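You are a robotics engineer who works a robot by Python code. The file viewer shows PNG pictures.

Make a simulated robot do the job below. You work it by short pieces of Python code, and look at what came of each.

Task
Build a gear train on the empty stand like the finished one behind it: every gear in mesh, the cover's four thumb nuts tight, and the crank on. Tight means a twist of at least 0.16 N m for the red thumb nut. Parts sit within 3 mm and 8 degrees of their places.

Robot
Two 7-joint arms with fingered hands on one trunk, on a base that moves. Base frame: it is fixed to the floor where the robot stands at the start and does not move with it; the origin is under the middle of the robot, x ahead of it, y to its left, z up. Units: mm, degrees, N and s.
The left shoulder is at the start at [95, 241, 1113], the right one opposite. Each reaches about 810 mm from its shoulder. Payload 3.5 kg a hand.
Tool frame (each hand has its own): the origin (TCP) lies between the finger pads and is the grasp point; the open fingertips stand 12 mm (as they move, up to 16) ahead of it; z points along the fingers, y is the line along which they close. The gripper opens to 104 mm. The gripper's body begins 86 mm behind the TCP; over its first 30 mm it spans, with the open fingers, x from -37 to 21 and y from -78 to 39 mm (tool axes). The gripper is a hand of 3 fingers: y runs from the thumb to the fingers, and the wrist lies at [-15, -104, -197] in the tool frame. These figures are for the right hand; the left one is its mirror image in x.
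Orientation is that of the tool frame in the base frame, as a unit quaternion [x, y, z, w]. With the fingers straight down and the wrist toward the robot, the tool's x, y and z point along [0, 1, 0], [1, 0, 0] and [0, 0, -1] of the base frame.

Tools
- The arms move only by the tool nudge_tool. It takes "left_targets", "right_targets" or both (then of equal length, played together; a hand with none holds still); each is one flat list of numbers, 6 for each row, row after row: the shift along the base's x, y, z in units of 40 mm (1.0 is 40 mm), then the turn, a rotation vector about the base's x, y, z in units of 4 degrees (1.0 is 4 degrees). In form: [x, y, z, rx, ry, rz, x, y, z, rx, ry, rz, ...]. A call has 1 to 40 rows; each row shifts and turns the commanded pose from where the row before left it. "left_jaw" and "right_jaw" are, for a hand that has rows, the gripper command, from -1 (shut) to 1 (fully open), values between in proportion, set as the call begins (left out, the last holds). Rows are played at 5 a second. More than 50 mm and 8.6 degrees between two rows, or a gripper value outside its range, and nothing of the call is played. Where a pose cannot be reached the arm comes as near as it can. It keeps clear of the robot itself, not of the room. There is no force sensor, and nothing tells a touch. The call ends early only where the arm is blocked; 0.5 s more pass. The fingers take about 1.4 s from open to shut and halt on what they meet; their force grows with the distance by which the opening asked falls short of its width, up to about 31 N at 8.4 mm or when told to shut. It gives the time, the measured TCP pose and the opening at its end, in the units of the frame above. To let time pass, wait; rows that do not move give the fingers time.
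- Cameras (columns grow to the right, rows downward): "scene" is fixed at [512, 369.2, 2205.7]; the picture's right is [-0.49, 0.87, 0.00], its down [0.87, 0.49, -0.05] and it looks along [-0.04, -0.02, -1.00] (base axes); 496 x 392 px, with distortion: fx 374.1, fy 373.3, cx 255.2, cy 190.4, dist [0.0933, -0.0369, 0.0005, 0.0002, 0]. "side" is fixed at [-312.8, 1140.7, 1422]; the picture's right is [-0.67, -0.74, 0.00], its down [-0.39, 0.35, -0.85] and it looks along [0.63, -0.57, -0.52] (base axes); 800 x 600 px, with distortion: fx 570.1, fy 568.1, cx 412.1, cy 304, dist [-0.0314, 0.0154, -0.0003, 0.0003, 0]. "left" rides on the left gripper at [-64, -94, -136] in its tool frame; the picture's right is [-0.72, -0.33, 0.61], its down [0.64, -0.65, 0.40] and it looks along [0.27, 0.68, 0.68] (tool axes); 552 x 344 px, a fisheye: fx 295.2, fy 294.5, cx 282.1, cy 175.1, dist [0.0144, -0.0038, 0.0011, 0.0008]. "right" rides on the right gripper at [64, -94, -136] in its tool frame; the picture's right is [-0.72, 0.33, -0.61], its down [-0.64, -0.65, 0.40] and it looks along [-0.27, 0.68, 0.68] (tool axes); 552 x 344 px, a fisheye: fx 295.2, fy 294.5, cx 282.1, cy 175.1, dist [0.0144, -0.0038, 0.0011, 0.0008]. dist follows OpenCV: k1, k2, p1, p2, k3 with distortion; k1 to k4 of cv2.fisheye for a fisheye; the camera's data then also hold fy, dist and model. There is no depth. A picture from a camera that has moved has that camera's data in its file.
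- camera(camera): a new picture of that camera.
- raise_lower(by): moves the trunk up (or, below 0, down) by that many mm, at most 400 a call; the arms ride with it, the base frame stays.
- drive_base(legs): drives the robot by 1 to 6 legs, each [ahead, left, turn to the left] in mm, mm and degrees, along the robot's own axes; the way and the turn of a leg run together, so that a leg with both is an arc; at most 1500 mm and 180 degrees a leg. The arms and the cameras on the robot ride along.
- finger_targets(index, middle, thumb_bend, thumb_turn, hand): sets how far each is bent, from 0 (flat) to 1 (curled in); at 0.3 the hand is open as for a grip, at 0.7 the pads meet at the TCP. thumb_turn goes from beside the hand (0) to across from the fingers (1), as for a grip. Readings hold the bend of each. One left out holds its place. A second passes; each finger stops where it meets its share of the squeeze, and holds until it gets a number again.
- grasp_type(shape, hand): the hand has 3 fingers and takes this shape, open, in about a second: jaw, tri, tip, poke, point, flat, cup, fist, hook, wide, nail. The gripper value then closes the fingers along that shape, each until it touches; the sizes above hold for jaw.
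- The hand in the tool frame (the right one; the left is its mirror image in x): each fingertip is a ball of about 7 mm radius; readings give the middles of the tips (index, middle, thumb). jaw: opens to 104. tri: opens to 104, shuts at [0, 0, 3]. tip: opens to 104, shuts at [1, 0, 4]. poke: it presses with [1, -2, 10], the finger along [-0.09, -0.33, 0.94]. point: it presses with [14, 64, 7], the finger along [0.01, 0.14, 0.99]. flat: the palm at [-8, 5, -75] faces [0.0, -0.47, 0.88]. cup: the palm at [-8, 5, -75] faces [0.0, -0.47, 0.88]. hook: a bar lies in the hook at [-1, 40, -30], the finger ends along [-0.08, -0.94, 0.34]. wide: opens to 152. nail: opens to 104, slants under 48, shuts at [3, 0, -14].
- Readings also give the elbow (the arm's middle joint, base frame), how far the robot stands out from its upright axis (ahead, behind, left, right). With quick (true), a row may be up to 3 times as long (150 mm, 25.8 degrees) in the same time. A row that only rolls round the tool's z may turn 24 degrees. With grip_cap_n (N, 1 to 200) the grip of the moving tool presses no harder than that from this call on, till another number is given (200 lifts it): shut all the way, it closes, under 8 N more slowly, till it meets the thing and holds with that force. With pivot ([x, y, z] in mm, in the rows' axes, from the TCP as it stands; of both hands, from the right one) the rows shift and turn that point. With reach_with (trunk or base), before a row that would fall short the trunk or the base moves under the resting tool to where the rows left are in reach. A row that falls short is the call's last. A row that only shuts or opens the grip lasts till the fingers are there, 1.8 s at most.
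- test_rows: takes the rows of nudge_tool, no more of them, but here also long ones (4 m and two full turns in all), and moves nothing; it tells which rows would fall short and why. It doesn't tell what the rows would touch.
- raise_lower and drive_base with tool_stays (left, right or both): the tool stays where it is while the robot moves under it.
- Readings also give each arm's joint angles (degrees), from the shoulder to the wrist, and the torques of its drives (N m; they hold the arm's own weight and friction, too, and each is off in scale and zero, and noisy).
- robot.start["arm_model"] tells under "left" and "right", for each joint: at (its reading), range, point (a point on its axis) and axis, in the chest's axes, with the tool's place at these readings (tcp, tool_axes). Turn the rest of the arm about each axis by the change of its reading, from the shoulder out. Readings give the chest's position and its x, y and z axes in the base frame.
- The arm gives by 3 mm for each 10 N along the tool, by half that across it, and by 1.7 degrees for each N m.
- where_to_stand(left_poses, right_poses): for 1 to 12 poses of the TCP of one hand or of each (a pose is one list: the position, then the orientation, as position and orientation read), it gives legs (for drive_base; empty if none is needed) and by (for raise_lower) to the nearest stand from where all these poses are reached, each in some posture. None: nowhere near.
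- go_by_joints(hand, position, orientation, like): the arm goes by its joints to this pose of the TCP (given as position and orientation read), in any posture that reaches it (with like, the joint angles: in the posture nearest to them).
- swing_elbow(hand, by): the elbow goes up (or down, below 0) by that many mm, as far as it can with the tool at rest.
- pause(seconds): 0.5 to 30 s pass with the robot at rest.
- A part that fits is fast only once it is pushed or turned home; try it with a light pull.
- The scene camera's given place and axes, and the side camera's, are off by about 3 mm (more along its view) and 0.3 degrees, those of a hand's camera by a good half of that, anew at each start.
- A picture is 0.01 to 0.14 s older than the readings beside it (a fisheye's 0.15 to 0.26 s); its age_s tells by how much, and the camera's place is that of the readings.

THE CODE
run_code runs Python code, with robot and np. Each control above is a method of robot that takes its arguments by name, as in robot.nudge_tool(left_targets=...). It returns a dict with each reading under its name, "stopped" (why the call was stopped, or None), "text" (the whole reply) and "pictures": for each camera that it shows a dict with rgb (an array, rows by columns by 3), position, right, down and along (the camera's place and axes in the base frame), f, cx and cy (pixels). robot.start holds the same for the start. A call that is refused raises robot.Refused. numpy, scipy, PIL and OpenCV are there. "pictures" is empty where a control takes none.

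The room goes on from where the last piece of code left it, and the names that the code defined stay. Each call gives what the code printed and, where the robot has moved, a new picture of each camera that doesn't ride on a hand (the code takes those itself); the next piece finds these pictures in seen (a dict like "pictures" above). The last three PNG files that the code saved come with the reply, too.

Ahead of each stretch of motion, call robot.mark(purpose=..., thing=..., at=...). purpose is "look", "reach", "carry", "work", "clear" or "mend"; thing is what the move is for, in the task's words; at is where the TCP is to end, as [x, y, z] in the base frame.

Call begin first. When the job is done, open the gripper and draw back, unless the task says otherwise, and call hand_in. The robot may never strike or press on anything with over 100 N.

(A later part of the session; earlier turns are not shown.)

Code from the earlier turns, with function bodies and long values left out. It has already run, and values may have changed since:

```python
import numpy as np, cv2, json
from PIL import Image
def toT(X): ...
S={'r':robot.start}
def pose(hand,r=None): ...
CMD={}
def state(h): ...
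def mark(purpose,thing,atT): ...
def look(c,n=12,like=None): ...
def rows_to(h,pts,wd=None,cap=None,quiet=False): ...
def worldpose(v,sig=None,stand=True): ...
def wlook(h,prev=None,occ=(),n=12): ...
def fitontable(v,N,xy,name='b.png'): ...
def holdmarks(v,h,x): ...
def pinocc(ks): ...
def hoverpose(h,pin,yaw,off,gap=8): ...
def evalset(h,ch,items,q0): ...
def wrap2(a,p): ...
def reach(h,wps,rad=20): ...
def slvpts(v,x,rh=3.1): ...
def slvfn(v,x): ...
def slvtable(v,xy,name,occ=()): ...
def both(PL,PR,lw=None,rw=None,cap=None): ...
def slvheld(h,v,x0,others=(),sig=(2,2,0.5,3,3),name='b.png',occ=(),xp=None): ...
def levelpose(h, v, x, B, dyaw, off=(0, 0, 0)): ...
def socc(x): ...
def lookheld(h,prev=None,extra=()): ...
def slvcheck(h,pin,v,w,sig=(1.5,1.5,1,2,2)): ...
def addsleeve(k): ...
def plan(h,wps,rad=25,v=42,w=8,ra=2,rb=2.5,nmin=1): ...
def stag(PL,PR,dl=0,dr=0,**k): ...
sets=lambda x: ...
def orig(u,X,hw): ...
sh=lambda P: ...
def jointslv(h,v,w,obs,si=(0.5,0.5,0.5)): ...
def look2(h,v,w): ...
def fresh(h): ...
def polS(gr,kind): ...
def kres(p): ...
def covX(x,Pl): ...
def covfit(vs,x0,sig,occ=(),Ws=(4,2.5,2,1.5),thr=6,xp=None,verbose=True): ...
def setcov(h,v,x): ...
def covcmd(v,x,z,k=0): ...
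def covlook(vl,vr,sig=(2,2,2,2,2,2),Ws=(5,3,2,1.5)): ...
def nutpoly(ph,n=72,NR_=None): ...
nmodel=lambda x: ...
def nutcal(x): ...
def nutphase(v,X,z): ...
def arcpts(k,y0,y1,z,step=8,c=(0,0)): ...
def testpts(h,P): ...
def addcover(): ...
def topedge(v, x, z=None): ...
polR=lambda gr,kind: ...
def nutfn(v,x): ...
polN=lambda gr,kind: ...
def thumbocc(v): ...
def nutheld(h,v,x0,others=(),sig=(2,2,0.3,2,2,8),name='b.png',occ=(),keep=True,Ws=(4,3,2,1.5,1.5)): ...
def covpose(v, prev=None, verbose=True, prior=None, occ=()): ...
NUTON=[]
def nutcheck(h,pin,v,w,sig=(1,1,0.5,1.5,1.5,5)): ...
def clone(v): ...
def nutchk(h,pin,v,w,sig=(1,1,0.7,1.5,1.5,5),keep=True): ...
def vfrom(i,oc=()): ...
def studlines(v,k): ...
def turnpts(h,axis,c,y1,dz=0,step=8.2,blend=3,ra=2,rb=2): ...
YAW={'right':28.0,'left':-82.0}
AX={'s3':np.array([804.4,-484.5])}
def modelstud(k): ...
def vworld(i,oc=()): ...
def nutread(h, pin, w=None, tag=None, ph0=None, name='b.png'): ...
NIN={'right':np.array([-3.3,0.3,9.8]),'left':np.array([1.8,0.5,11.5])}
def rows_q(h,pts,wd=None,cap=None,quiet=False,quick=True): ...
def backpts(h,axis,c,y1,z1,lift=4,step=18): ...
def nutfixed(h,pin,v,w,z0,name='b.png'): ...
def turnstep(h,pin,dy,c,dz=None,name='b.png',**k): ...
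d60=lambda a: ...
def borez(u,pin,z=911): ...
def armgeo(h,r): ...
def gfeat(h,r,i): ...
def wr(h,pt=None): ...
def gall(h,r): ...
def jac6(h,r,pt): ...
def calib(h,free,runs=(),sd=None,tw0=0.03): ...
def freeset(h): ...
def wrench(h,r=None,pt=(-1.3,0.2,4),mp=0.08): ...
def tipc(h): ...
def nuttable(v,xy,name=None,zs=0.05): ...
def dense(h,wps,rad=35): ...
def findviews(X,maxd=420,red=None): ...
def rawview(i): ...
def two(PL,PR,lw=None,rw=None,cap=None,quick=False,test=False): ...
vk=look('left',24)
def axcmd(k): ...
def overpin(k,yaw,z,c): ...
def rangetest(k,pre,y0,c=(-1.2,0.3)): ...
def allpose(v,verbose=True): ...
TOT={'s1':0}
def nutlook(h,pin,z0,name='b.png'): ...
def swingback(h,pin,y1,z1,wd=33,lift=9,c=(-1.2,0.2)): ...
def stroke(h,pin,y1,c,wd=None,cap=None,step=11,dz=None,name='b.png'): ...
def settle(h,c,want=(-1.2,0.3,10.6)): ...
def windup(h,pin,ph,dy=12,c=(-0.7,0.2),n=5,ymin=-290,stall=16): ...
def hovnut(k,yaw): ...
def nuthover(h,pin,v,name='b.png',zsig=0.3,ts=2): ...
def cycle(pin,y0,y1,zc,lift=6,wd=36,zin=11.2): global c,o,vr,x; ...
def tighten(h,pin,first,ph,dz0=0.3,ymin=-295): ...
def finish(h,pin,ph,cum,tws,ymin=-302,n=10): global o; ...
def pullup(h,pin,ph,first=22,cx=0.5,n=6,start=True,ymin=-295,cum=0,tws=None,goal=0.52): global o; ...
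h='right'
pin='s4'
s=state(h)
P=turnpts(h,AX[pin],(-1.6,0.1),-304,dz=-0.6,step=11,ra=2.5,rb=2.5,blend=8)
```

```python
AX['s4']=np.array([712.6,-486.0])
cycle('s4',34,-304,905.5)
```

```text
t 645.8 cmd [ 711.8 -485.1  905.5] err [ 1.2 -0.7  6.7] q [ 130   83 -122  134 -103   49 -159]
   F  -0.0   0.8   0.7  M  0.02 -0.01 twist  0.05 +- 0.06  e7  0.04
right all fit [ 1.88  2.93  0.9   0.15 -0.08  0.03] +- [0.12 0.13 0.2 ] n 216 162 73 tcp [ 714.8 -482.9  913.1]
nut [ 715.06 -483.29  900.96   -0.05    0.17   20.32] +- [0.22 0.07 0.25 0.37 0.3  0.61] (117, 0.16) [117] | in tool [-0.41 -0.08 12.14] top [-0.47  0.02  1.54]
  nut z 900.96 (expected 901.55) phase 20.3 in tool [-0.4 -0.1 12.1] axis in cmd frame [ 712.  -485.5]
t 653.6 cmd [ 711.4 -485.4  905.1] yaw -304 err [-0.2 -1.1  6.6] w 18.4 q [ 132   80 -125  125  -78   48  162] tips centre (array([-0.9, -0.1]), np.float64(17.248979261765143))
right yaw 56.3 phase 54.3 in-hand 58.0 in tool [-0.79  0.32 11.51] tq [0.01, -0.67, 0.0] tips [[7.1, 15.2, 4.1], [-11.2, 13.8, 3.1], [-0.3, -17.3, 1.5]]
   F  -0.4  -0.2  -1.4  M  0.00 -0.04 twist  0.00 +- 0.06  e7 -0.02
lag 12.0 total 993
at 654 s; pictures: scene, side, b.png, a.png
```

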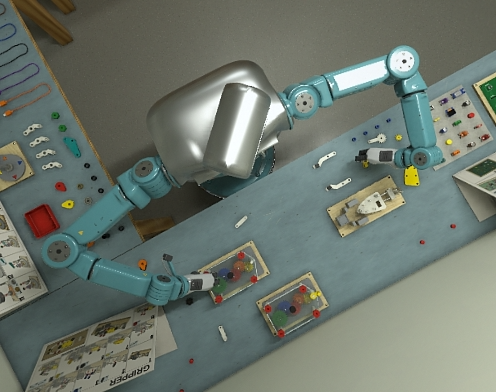

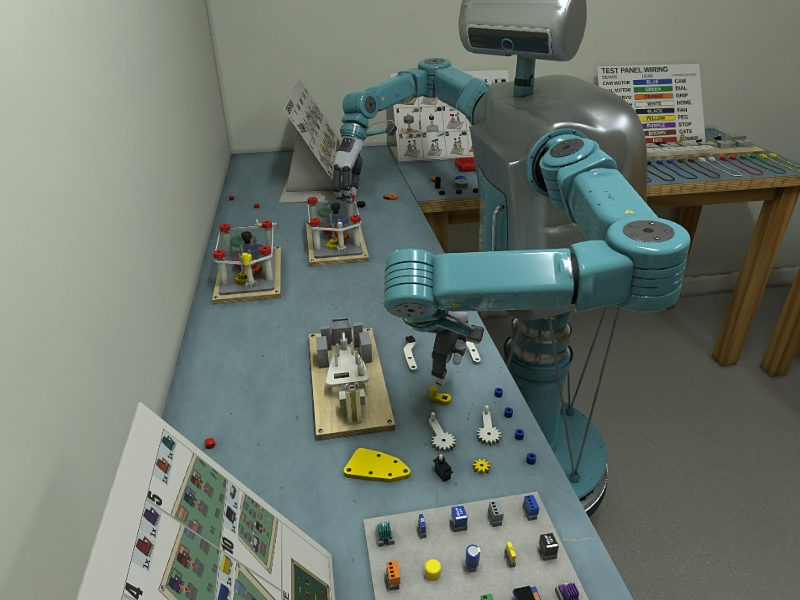

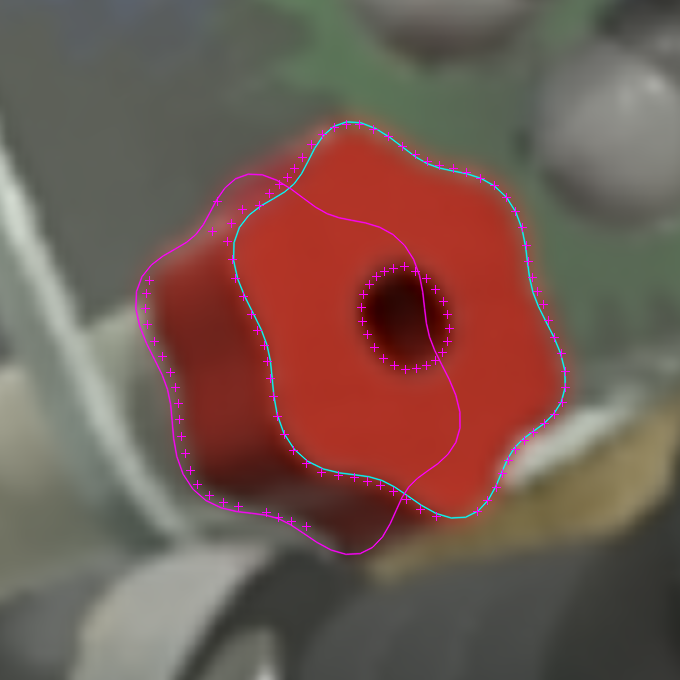

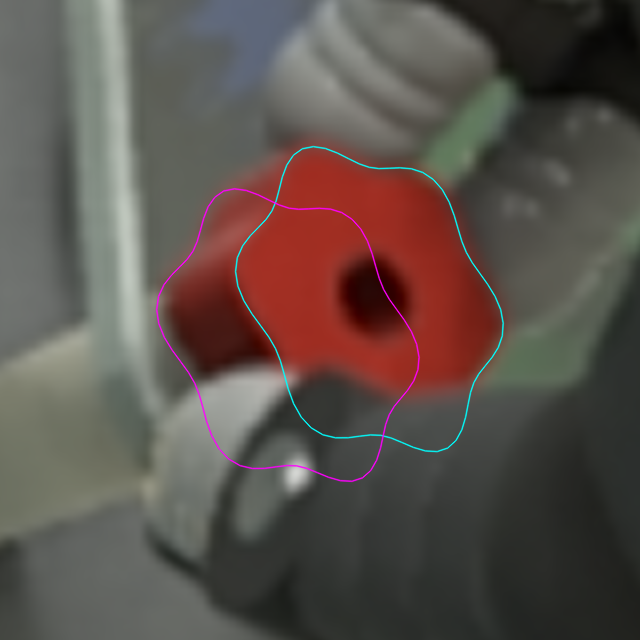

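```python
AX['s4']=np.array([712.4,-485.7])
vr,x,c=swingback('right','s4',34,904.8,lift=6,wd=36)
```

```text
t 659.5 cmd [ 711.6 -484.8  904.8] err [ 0.  -1.9  7.2] q [ 130   83 -122  134 -102   50 -160]
   F  -0.6  -1.6  -2.7  M  0.03  0.05 twist  0.01 +- 0.06  e7  0.01
right all fit [ 2.99  3.55  0.35  0.18 -0.34 -0.04] +- [0.12 0.13 0.21] n 215 169 74 tcp [ 714.55 -483.13  912.35]
nut [ 715.13 -483.41  900.07   -0.09    0.18   -5.83] +- [0.22 0.08 0.25 0.38 0.3  0.6 ] (118, 0.18) [118] | in tool [-0.52  0.29 12.28] top [-0.55  0.36  1.68]
  nut z 900.07 (expected 900.64) phase 54.2 in tool [-0.5  0.3 12.3] axis in cmd frame [ 712.1 -485.1]
at 660 s; pictures: scene, side, b.png
```

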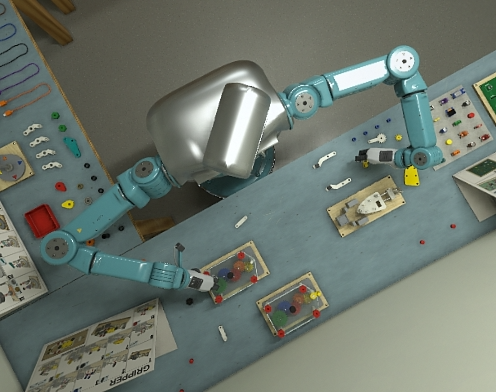

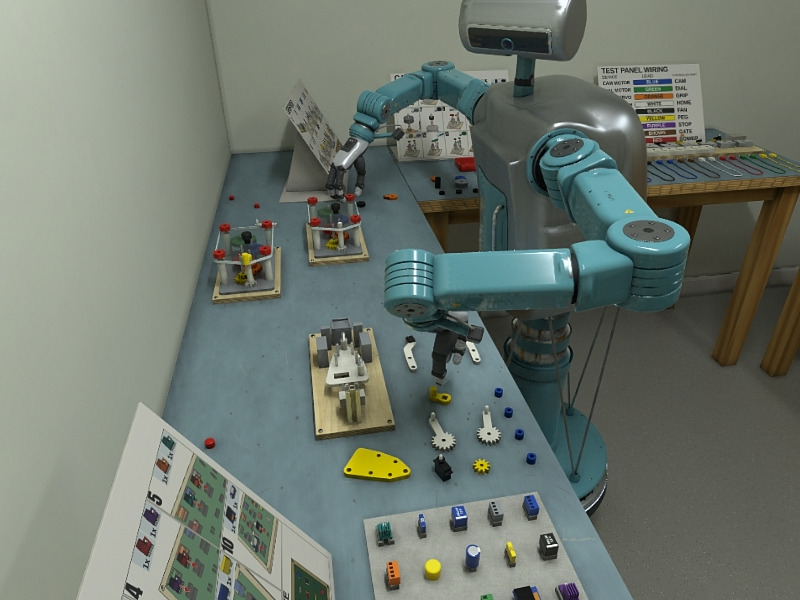

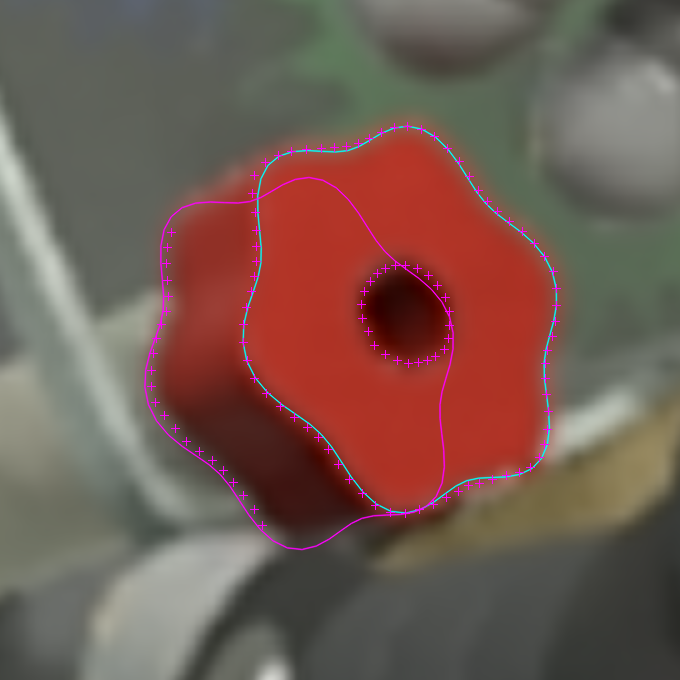

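```python
ph=x[5]; NIN['right']=np.array([-1.3,0.3,11.8])
o=stroke('right','s4',-304,(-1.1,0.2),wd=11.5,cap=16,dz=-0.5,name='a.png')
lag=(o['ph']-(ph-338)+15)%60-15; TOT['s4']-=lag; print('lag %.1f total %.0f'%(lag,TOT['s4']))
```

```text
t 667.5 cmd [ 711.4 -485.3  904.3] yaw -304 err [-0.4 -1.8  7.4] w 20.4 q [ 134   81 -126  125  -78   48  161] tips centre (array([-3.1, -0.1]), np.float64(17.535571846935582))
right yaw 56.4 phase 29.3 in-hand 32.9 in tool [-0.62  0.47 12.03] tq [-0.14, -0.88, -0.1] tips [[6.7, 14.5, 4.1], [-11.5, 15.3, 1.6], [0.2, -17.3, 1.8]]
   F  -2.3   0.3  -1.7  M -0.01  0.03 twist -0.09 +- 0.06  e7 -0.12
lag 13.1 total 1317
at 667 s; pictures: scene, side, a.png
```

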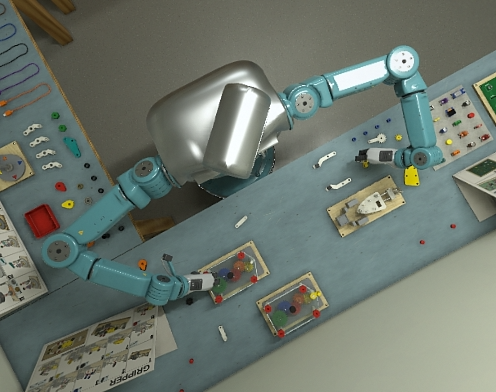

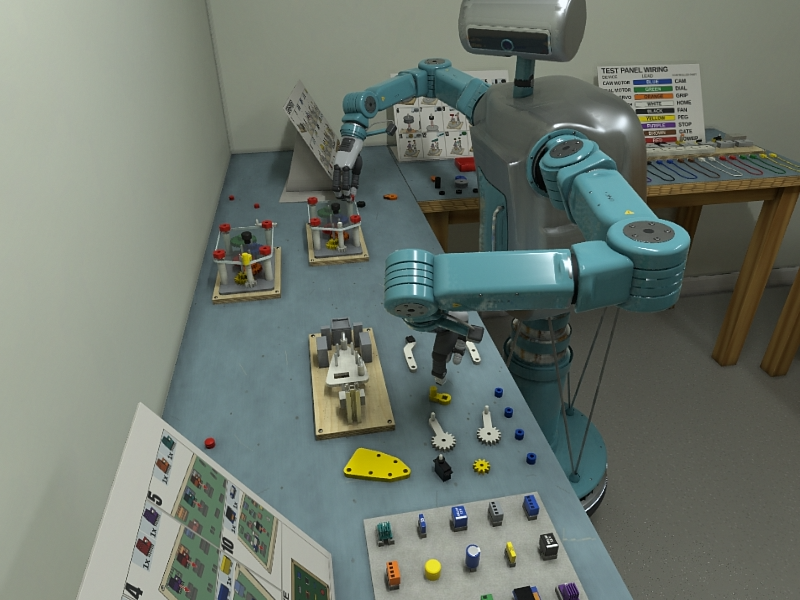

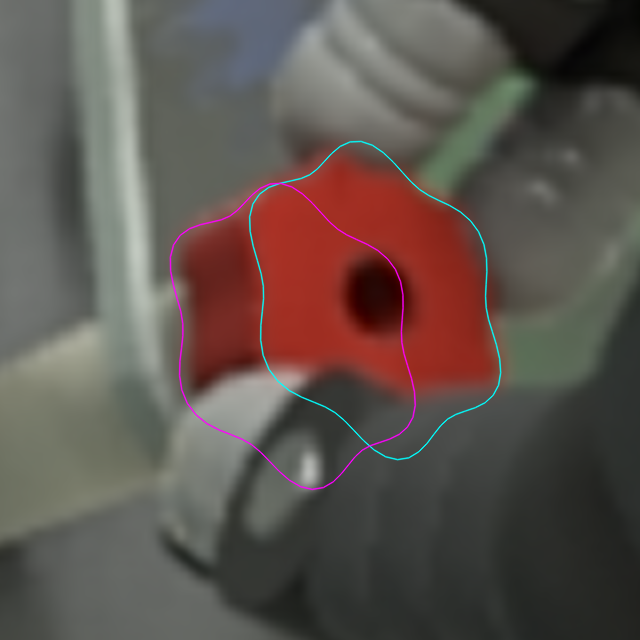

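```python
AX['s4']=np.array([712.3,-485.4])
vr,x,c=swingback('right','s4',30,904.0,lift=6,wd=36,c=(-0.7,0.2))
```

```text
t 673.4 cmd [ 711.8 -484.9  904. ] err [ 1.4 -0.4  7.9] q [ 131   83 -123  135 -107   50 -153]
   F  -0.0  -1.7  -2.0  M -0.00  0.01 twist -0.05 +- 0.06  e7 -0.04
right all fit [ 1.44  2.23  0.21  0.08 -0.14 -0.11] +- [0.12 0.14 0.2 ] n 215 177 76 tcp [ 714.62 -483.08  912.11]
nut [ 715.05 -483.39  899.21    0.07    0.22   29.37] +- [0.22 0.08 0.25 0.38 0.3  0.62] (112, 0.19) [112] | in tool [-0.44  0.13 12.91] top [-0.51  0.23  2.31]
  nut z 899.21 (expected 899.74) phase 29.4 in tool [-0.4  0.1 12.9] axis in cmd frame [ 712.2 -485.2]
at 673 s; pictures: scene, side, b.png
```

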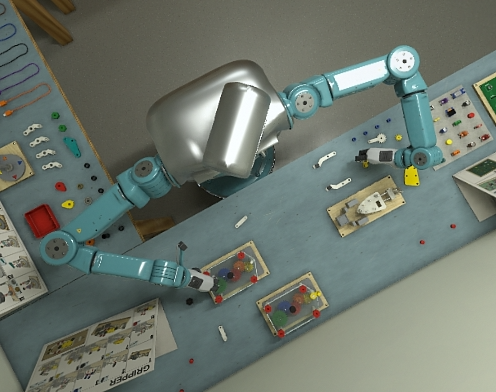

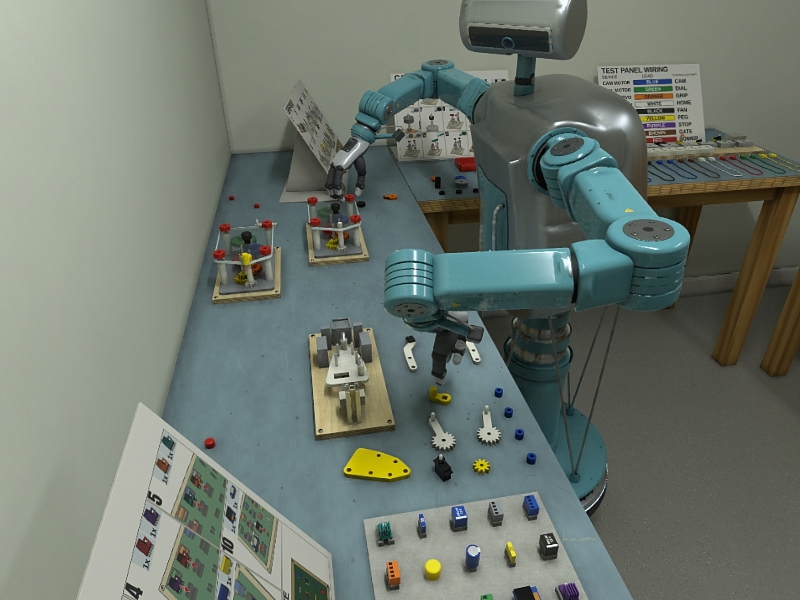

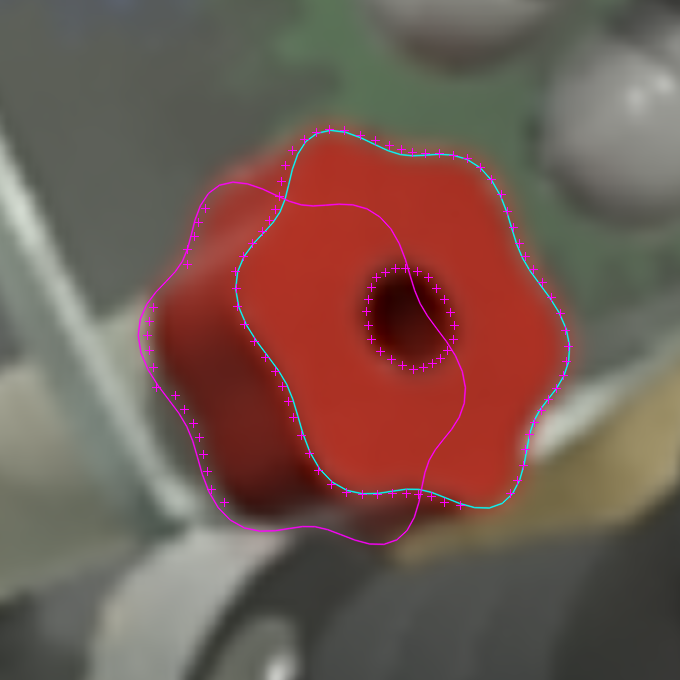

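```python
h='right'; pin='s4'; ph=x[5]%60; NIN[h]=np.array([-0.6,0.2,11.8])
s=state(h); s[3]=YAW[h]; mark('work','red thumb nut',s)
rows_to(h,[s+np.r_[0,0,-0.6,0,0,0],s+np.r_[0,0,-0.9,0,0,0]],quiet=True); wr(h)
dy=90
o=stroke(h,pin,YAW[h]-dy,(-0.4,0.2),wd=0,cap=24,dz=0,step=8.4,name='a.png')
lag=(o['ph']-(ph-dy)+15)%60-15; TOT[pin]-=lag; ph=o['ph']; print('lag %.1f total %.0f'%(lag,TOT[pin]))
```

```text
F  -0.1   1.1   1.0  M  0.02 -0.00 twist  0.04 +- 0.06  e7  0.03
t 678.3 cmd [ 712.5 -485.   903.1] yaw -60 err [ 0.5 -0.7  9. ] w 16.4 q [ 122   49 -114  134 -110  105  -39] tips centre (array([-1.3,  0.2]), np.float64(16.026757191919774))
right yaw -59.6 phase 9.7 in-hand 9.3 in tool [-1.31  0.29 11.99] tq [-0.74, 0.58, 0.13] tips [[6.6, 14.1, 3.3], [-10.8, 13.1, 2.7], [0.0, -15.8, 1.9]]
   F   0.7   0.8  -1.6  M -0.02 -0.01 twist  0.09 +- 0.06  e7  0.11
lag 10.3 total 1397
at 678 s; pictures: scene, side, a.png
```

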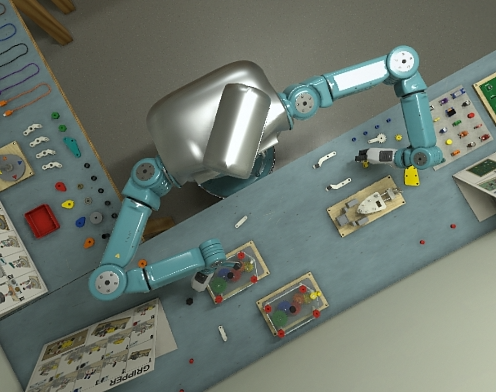

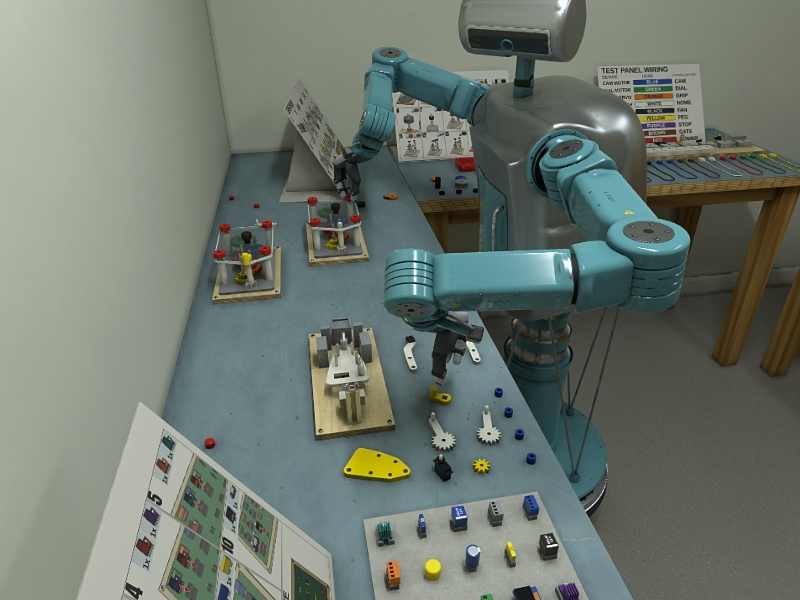

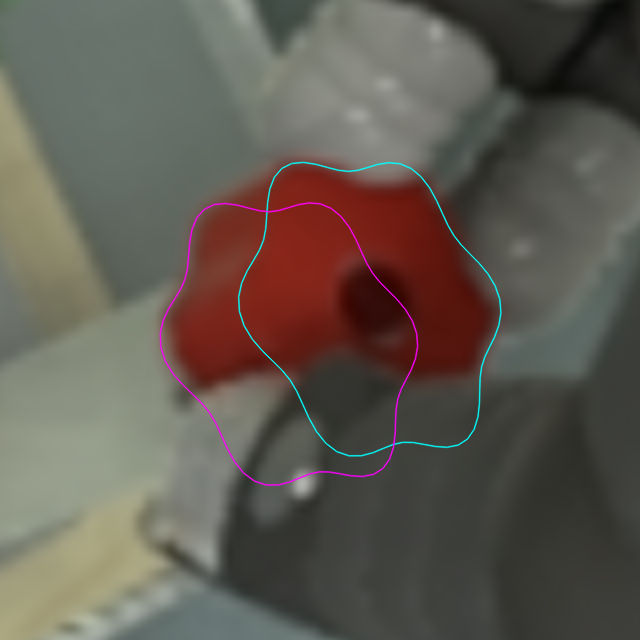

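```python
def creep(h,pin,ph,tws,cum=0,n=10,goal=0.56,ymin=-300):
    global o
    for i in range(n):
        dy=33 if tws[-1]<0.14 and cum<6 else (16 if tws[-1]<0.2 else 11)
        if YAW[h]-dy<ymin: print('out of range'); break
        o=stroke(h,pin,YAW[h]-dy,(-0.2,0.2),dz=0,step=8,name='a.png'); lag=(o['ph']-(ph-dy)+15)%60-15; TOT[pin]-=lag; ph=o['ph']; tws.append(o['w'][5]); cum+=lag
        off=S['r'][h+'_fingertips'][2][0]-o['intool'][0]; print('   lag %.1f cum %.1f total %.0f thumb off %.1f'%(lag,cum,TOT[pin],off))
        if (tws[-1]+tws[-2]>goal) or tws[-1]>0.33 or cum>40 or abs(o['w'][0])>11 or off>3.3 or tipc(h)[1]<14.8: break
    return ph,cum,tws
ph,cum,tws=creep('right','s4',ph,[0.09],n=6)
print(tws)
```

```text
t 679.9 cmd [ 712.5 -485.2  903.1] yaw -93 err [ 0.4 -0.3  8.9] w 17.4 q [ 127   38 -122  120  -88  103  -12] tips centre (array([-1.3, -0.3]), np.float64(16.391567607669625))
right yaw -92.8 phase 35.5 in-hand 8.2 in tool [-1.6   0.42 12.05] tq [0.14, 0.61, -0.06] tips [[6.6, 14.1, 3.3], [-10.8, 13.1, 2.7], [0.0, -16.6, 1.9]]
   F  -1.3   0.3  -0.1  M  0.01 -0.05 twist  0.00 +- 0.05  e7 -0.08
   lag -1.2 cum -1.2 total 1431 thumb off 1.6
t 681.8 cmd [ 712.6 -485.4  903.1] yaw -126 err [ 0.8 -0.2  8.9] w 13.2 q [ 123   36 -120  106  -72  106    8] tips centre (array([-0.8,  0.6]), np.float64(14.901743010727158))
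right yaw -125.6 phase 8.9 in-hand 14.6 in tool [-1.74  0.98 11.86] tq [0.63, 0.53, -0.08] tips [[6.8, 13.4, 3.4], [-11.1, 11.4, 3.8], [0.9, -14.2, 2.1]]
   F  -3.0   0.3  -0.4  M -0.00  0.01 twist -0.01 +- 0.05  e7 -0.10
   lag 6.5 cum 5.3 total 1458 thumb off 2.6
t 683.5 cmd [ 712.6 -485.5  903.1] yaw -159 err [2.3 0.1 7.2] w 13.3 q [ 122   38 -121   95  -58  104   28] tips centre (array([-1.4,  0.6]), np.float64(14.545205400225232))
right yaw -158.4 phase 35.5 in-hand 13.9 in tool [-2.37  1.54 11.86] tq [1.63, 0.12, -0.12] tips [[6.6, 12.7, 2.2], [-11.1, 11.4, 3.8], [0.2, -13.9, 1.6]]
   F  -5.9   1.9   0.1  M -0.02 -0.05 twist  0.12 +- 0.05  e7 -0.14
   lag -0.4 cum 4.8 total 1491 thumb off 2.6
[0.09, np.float64(0.002080129278258718), np.float64(-0.009459300566437822), np.float64(0.12227362876600201)]
at 683 s; pictures: scene, side, a.png
```

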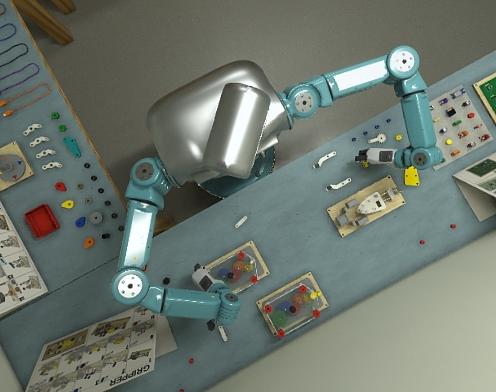

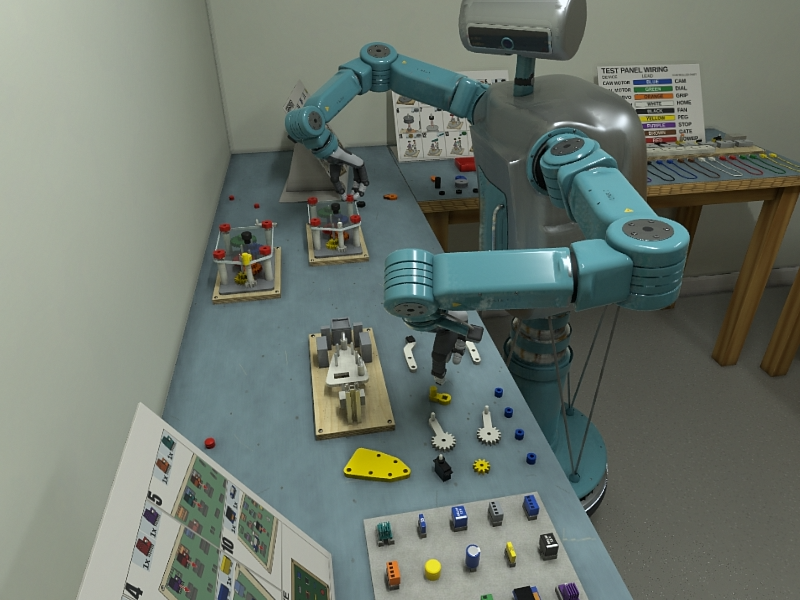

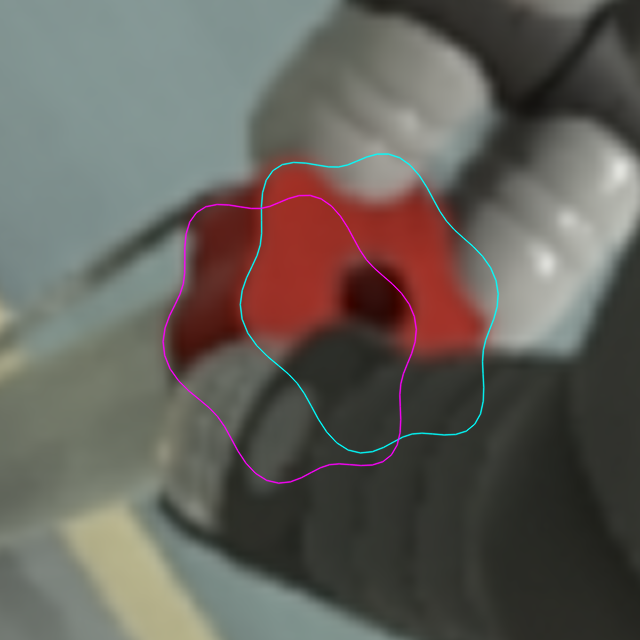

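```python
AX['s4']=np.array([712.2,-485.3])
vr,x,c=swingback('right','s4',-105,902.8,lift=4,wd=36,c=(-0.7,0.2))
```

```text
t 686.3 cmd [ 712.9 -485.3  902.8] err [-0.2 -0.9  8.2] q [ 125   37 -121  115  -82  105   -5]
   F   0.3  -0.2   0.1  M -0.01 -0.03 twist  0.09 +- 0.05  e7  0.06
right all fit [ 2.53  3.08  0.98 -0.12  0.13 -0.38] +- [0.15 0.27 0.2 ] n 84 0 49 tcp [ 715.3  -483.07  911.98]
nut [ 714.25 -483.33  899.45    0.36   -0.7   -24.13] +- [0.18 0.16 0.26 0.36 0.34 0.68] (118, 0.24) [118] | in tool [-0.91  0.5  12.54] top [-1.05  0.61  1.94]
  nut z 899.45 (expected 899.26) phase 35.9 in tool [-0.9  0.5 12.5] axis in cmd frame [ 711.9 -485.5]
at 686 s; pictures: scene, side, b.png
```

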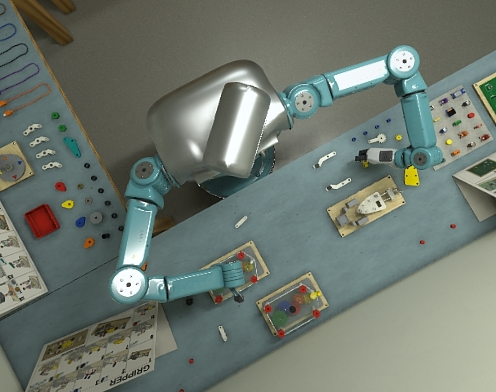

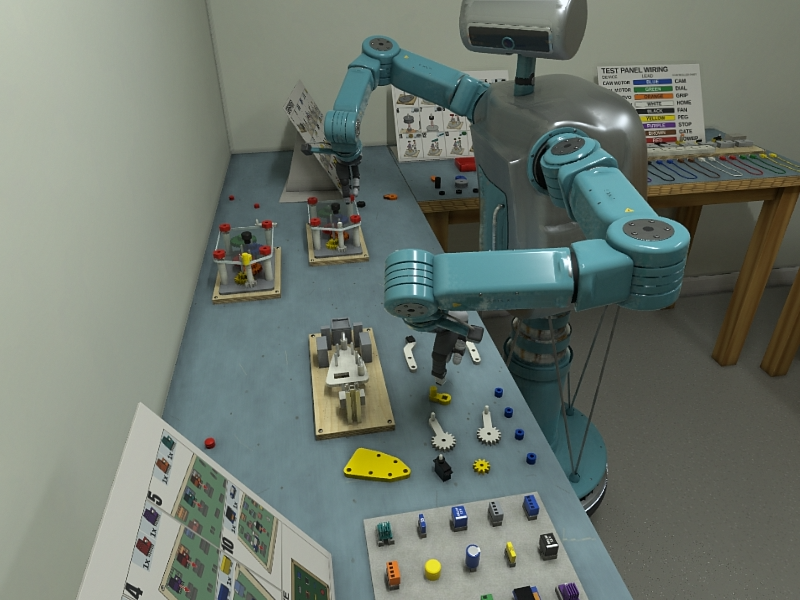

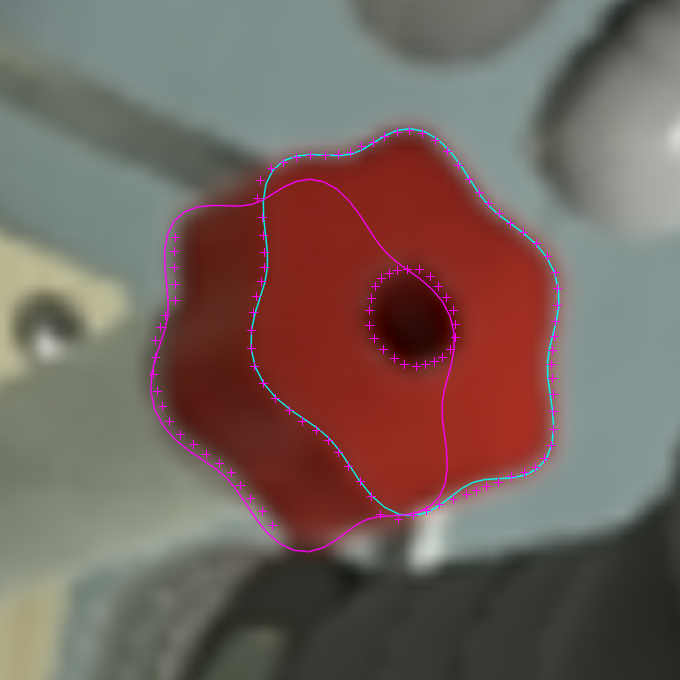

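```python
h='right'; pin='s4'; ph=x[5]%60; NIN[h]=np.array([-0.8,0.3,11.6])
s=state(h); s[3]=YAW[h]; mark('work','red thumb nut',s)
rows_to(h,[s+np.r_[0,0,-0.7,0,0,0],s+np.r_[0,0,-1.1,0,0,0]],quiet=True); wr(h)
dy=36
o=stroke(h,pin,YAW[h]-dy,(-0.5,0.2),wd=0,cap=24,dz=0,step=8,name='a.png')
lag=(o['ph']-(ph-dy)+15)%60-15; TOT[pin]-=lag; ph=o['ph']; print('lag %.1f total %.0f'%(lag,TOT[pin])); tws=[o['w'][5]]
```

```text
F   0.6   0.0   0.2  M -0.01 -0.04 twist  0.07 +- 0.05  e7  0.04
t 690.0 cmd [ 712.7 -485.6  901.7] yaw -141 err [ 2.7 -1.8  8. ] w 15.2 q [ 122   37 -120  100  -66  106   17] tips centre (array([-4.4, -0.4]), np.float64(16.061846920323486))
right yaw -140.4 phase 22.4 in-hand 42.8 in tool [-3.48  1.97 11.76] tq [1.6, 0.02, -0.15] tips [[5.7, 12.1, 4.3], [-12.5, 13.5, 3.8], [-2.3, -16.3, 1.4]]
   F  -6.7  -0.3  -0.2  M -0.02 -0.04 twist  0.14 +- 0.05  e7 -0.18
lag 22.5 total 1505
at 690 s; pictures: scene, side, a.png
```

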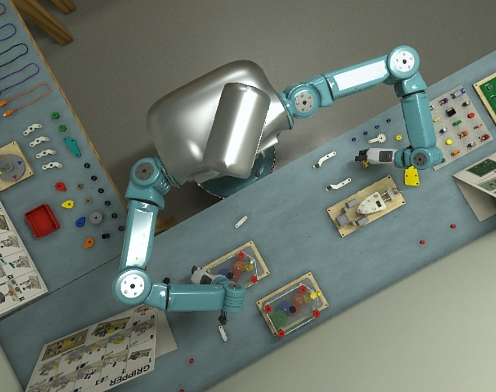

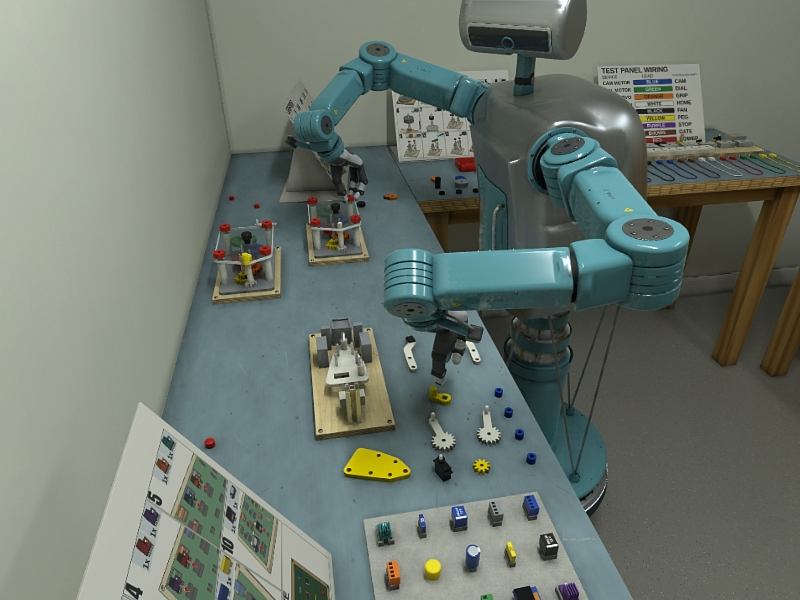

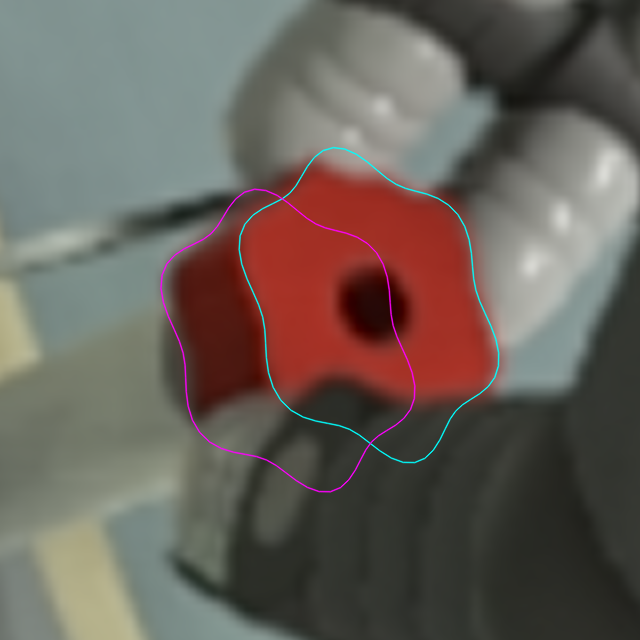

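```python
ph,cum,tws,cx=pullup('right','s4',ph,cx=-0.5,n=5,start=False,tws=tws,goal=0.54)
print(np.round(tws,2))
```

```text
t 691.1 cmd [ 712.6 -485.6  901.7] yaw -152 err [ 0.9 -1.3  8.4] w 15.1 q [ 121   38 -120   97  -61  105   24] tips centre (array([-2.8,  0.5]), np.float64(16.141730235421942))
right yaw -151.4 phase 11.6 in-hand 43.1 in tool [-3.25  1.51 11.73] tq [1.6, 0.01, -0.01] tips [[7.5, 13.0, 3.5], [-11.8, 13.9, 2.9], [-2.2, -15.6, 2.0]]
   F  -5.9   1.1   0.7  M -0.02 -0.06 twist  0.29 +- 0.05  e7 -0.03
   cx -0.5 lag 0.3 cum 0.3 total 1516 thumb off 1.1
t 692.1 cmd [ 712.5 -485.7  901.7] yaw -163 err [ 0.6 -1.4  8.4] w 15.2 q [ 121   39 -120   95  -57  104   31] tips centre (array([-2.8,  0.1]), np.float64(16.514312785085384))
right yaw -162.4 phase 3.4 in-hand 45.8 in tool [-3.6   1.65 11.74] tq [1.79, -0.48, -0.01] tips [[7.5, 13.0, 3.5], [-11.8, 13.9, 2.9], [-0.6, -16.3, 1.4]]
   F  -7.5   0.0  -0.2  M -0.02 -0.02 twist  0.33 +- 0.05  e7 -0.03
   cx -0.5 lag 2.8 cum 3.1 total 1524 thumb off 3.0
[0.1 0.3 0.3]
at 692 s; pictures: scene, side, b.png
```

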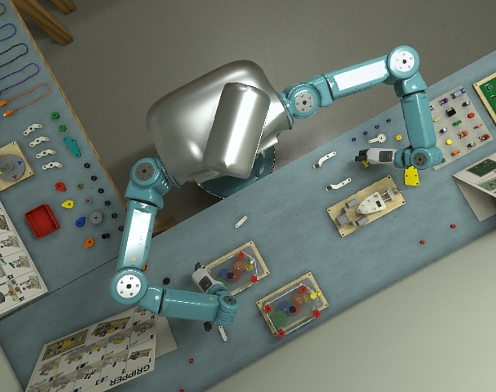

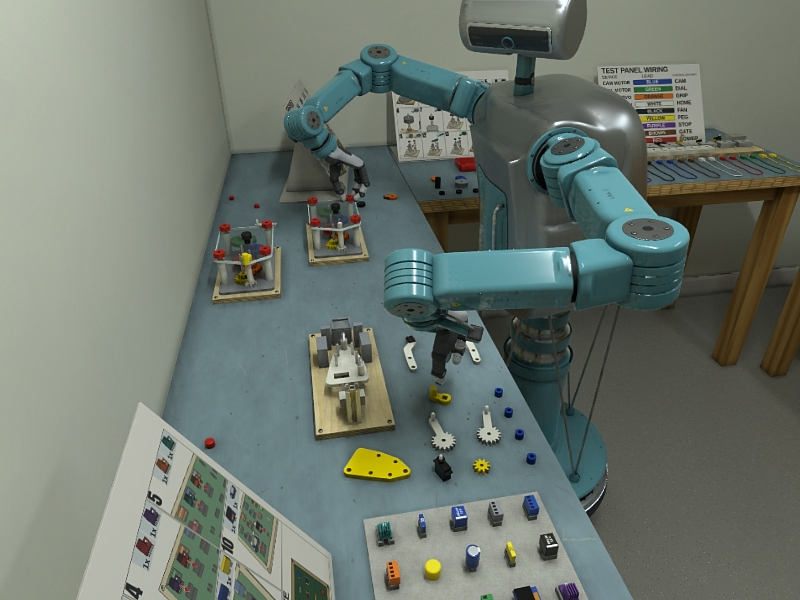

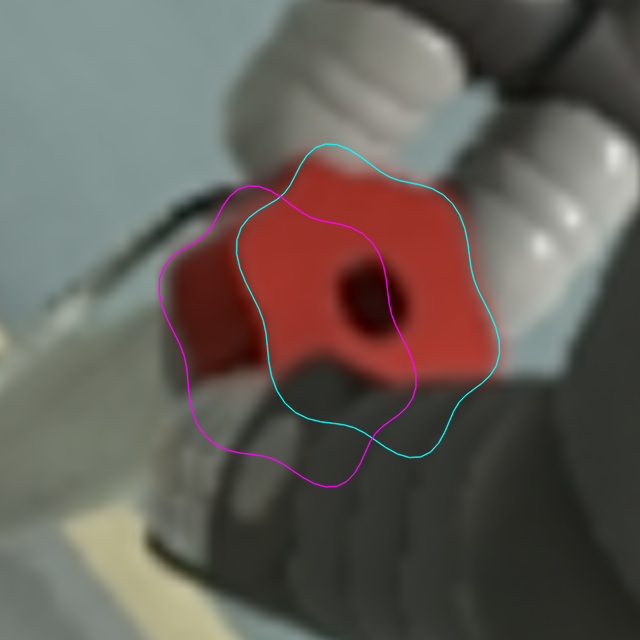

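```python
dy=8
o=stroke('right','s4',YAW['right']-dy,(-0.5,0.2),dz=0,step=8,name='a.png'); lag=(o['ph']-(ph-dy)+15)%60-15; TOT['s4']-=lag; ph=o['ph']; print('lag',lag,TOT['s4'],'thumb off',S['r']['right_fingertips'][2][0]-o['intool'][0])
```

```text
t 693.1 cmd [ 712.5 -485.8  901.7] yaw -171 err [-3.4 -4.8  6.5] w 9.2 q [ 120   41 -120   93  -54  103   36] tips centre (array([ 13.6, 103.6]), np.float64(97.3967756900604))
code238:5: RuntimeWarning: Mean of empty slice.
  P=np.c_[X[0]+r_*np.cos(a),X[1]+r_*np.sin(a),np.full(len(a),z)]; uv=pj(v,P).astype(np.float32); ok=visible(v,P,m=1); f=cv2.remap(red,uv[:,:1],uv[:,1:],cv2.INTER_LINEAR).ravel(); tot+=((f-f[ok].mean())*np.exp(6j*a))[ok].sum()
numpy/_core/_methods.py:144: RuntimeWarning: invalid value encountered in divide
  ret = ret.dtype.type(ret / rcount)
right yaw -170.8 phase 52.7 in-hand 43.5 in tool [-2.68 -2.   11.59] tq [0.6, -1.9, -0.29] tips [[5.8, 6.5, 1.9], [-11.6, 9.5, 2.1], [12.1, 6.2, -5.4]]
   F  -7.9  -9.0  -2.1  M  0.04  0.05 twist  0.02 +- 0.05  e7 -0.32
lag -2.752072593999884 1534.5546476136362 thumb off 14.780242927308517
at 693 s; pictures: scene, side, a.png
```

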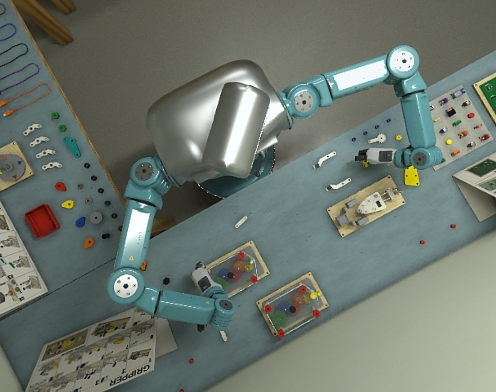

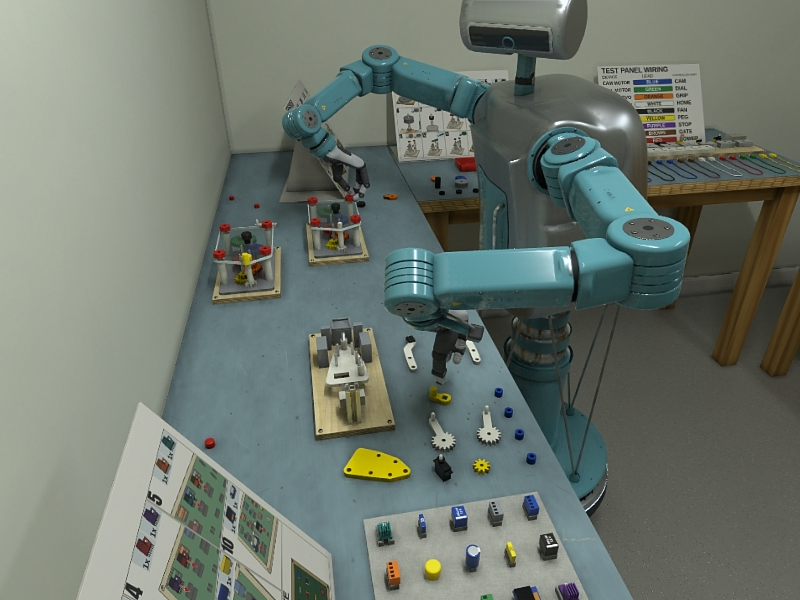

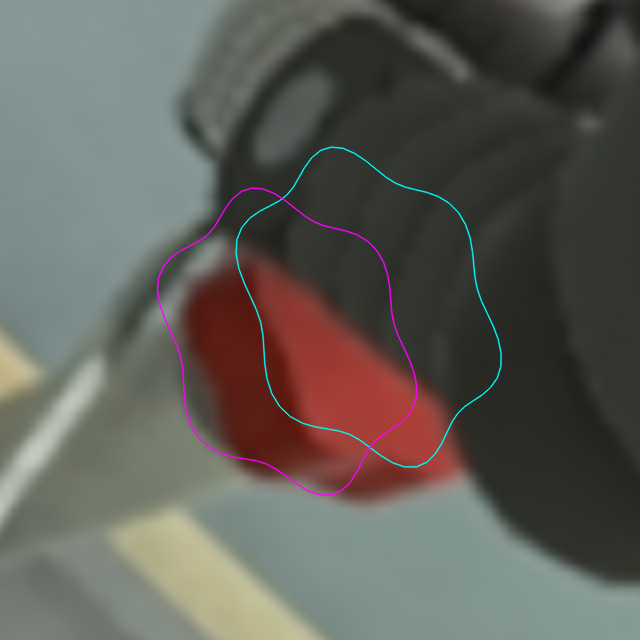

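```python
h='right'; s=state(h); s[3]=YAW[h]
P=[s,s,s,s+np.r_[0,0,3,0,0,0],s+np.r_[0,0,10,0,0,0],s+np.r_[0,0,17,0,0,0],s+np.r_[0,0,20,0,0,0]]
mark('clear','red thumb nut',P[-1]); rows_to(h,P,wd=40,quiet=True); wr(h)
vr,x,c=nutlook(h,'s4',899.2)
NUTON.append('s4') if 's4' not in NUTON else None
```

```text
F  -0.3   0.6  -0.8  M  0.03  0.02 twist -0.00 +- 0.05  e7  0.02
right all fit [ 2.67  2.2  -1.35  0.21  0.13 -0.1 ] +- [0.46 0.17 0.6 ] n 91 0 34 tcp [ 714.79 -483.66  927.65]
nut [ 714.47 -483.36  899.91   -0.14   -0.64    1.25] +- [0.21 0.12 0.29 0.39 0.35 0.69] (109, 0.23) [109] | in tool [-0.17  0.26 27.74] top [-0.28  0.38 17.14]
  nut z 899.91 (expected 899.14) phase 1.3 in tool [-0.2  0.3 27.7] axis in cmd frame [ 712.2 -485.5]
at 695 s; pictures: scene, side, b.png
```

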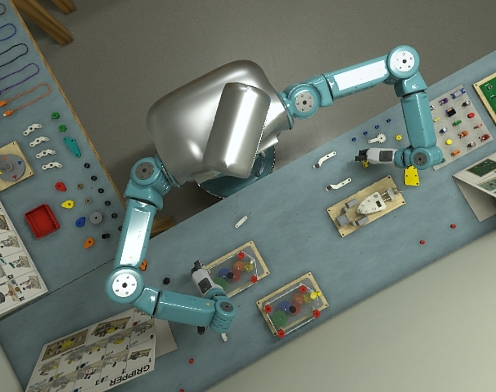

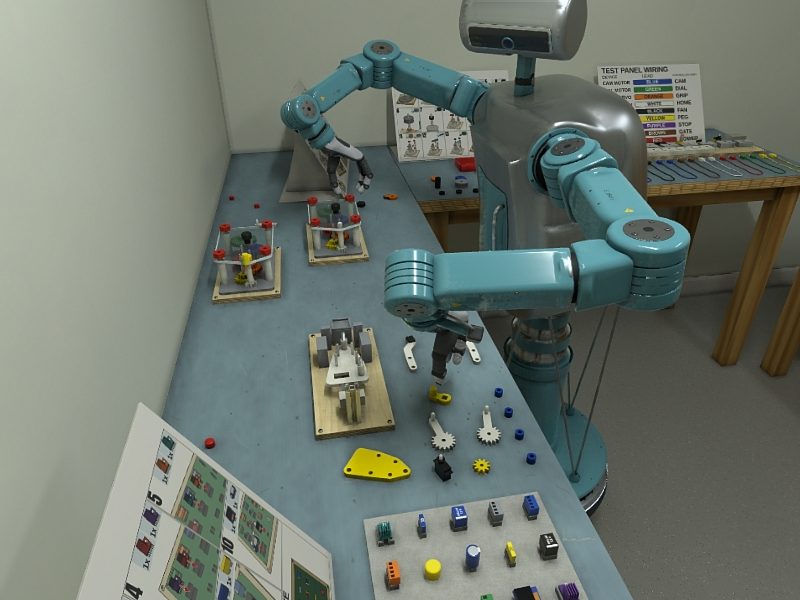

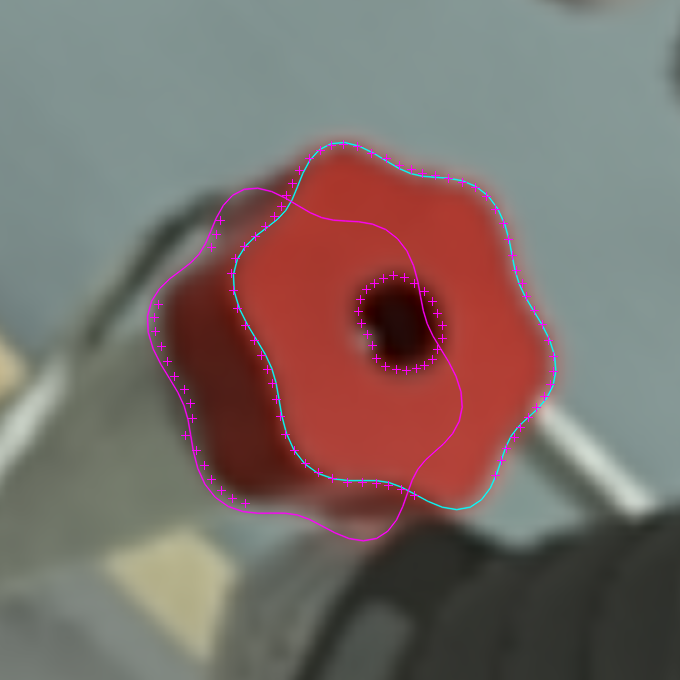

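```python
vk2=look('left',16); Image.fromarray(np.clip(vk2['p']['rgb'],0,255).astype(np.uint8)).resize((1104,688),Image.LANCZOS).save('a.png')
Image.fromarray(np.clip(vr['p']['rgb'],0,255).astype(np.uint8)).resize((1104,688),Image.LANCZOS).save('b.png')
print(vk['t'],vk2['t'],toT(pose('left')[0]))
```

```text
[624.9 209.6 887.2] [623.8 207.3 887.4] [623.8 207.3 887.4]
at 695 s; pictures: a.png, b.png
```

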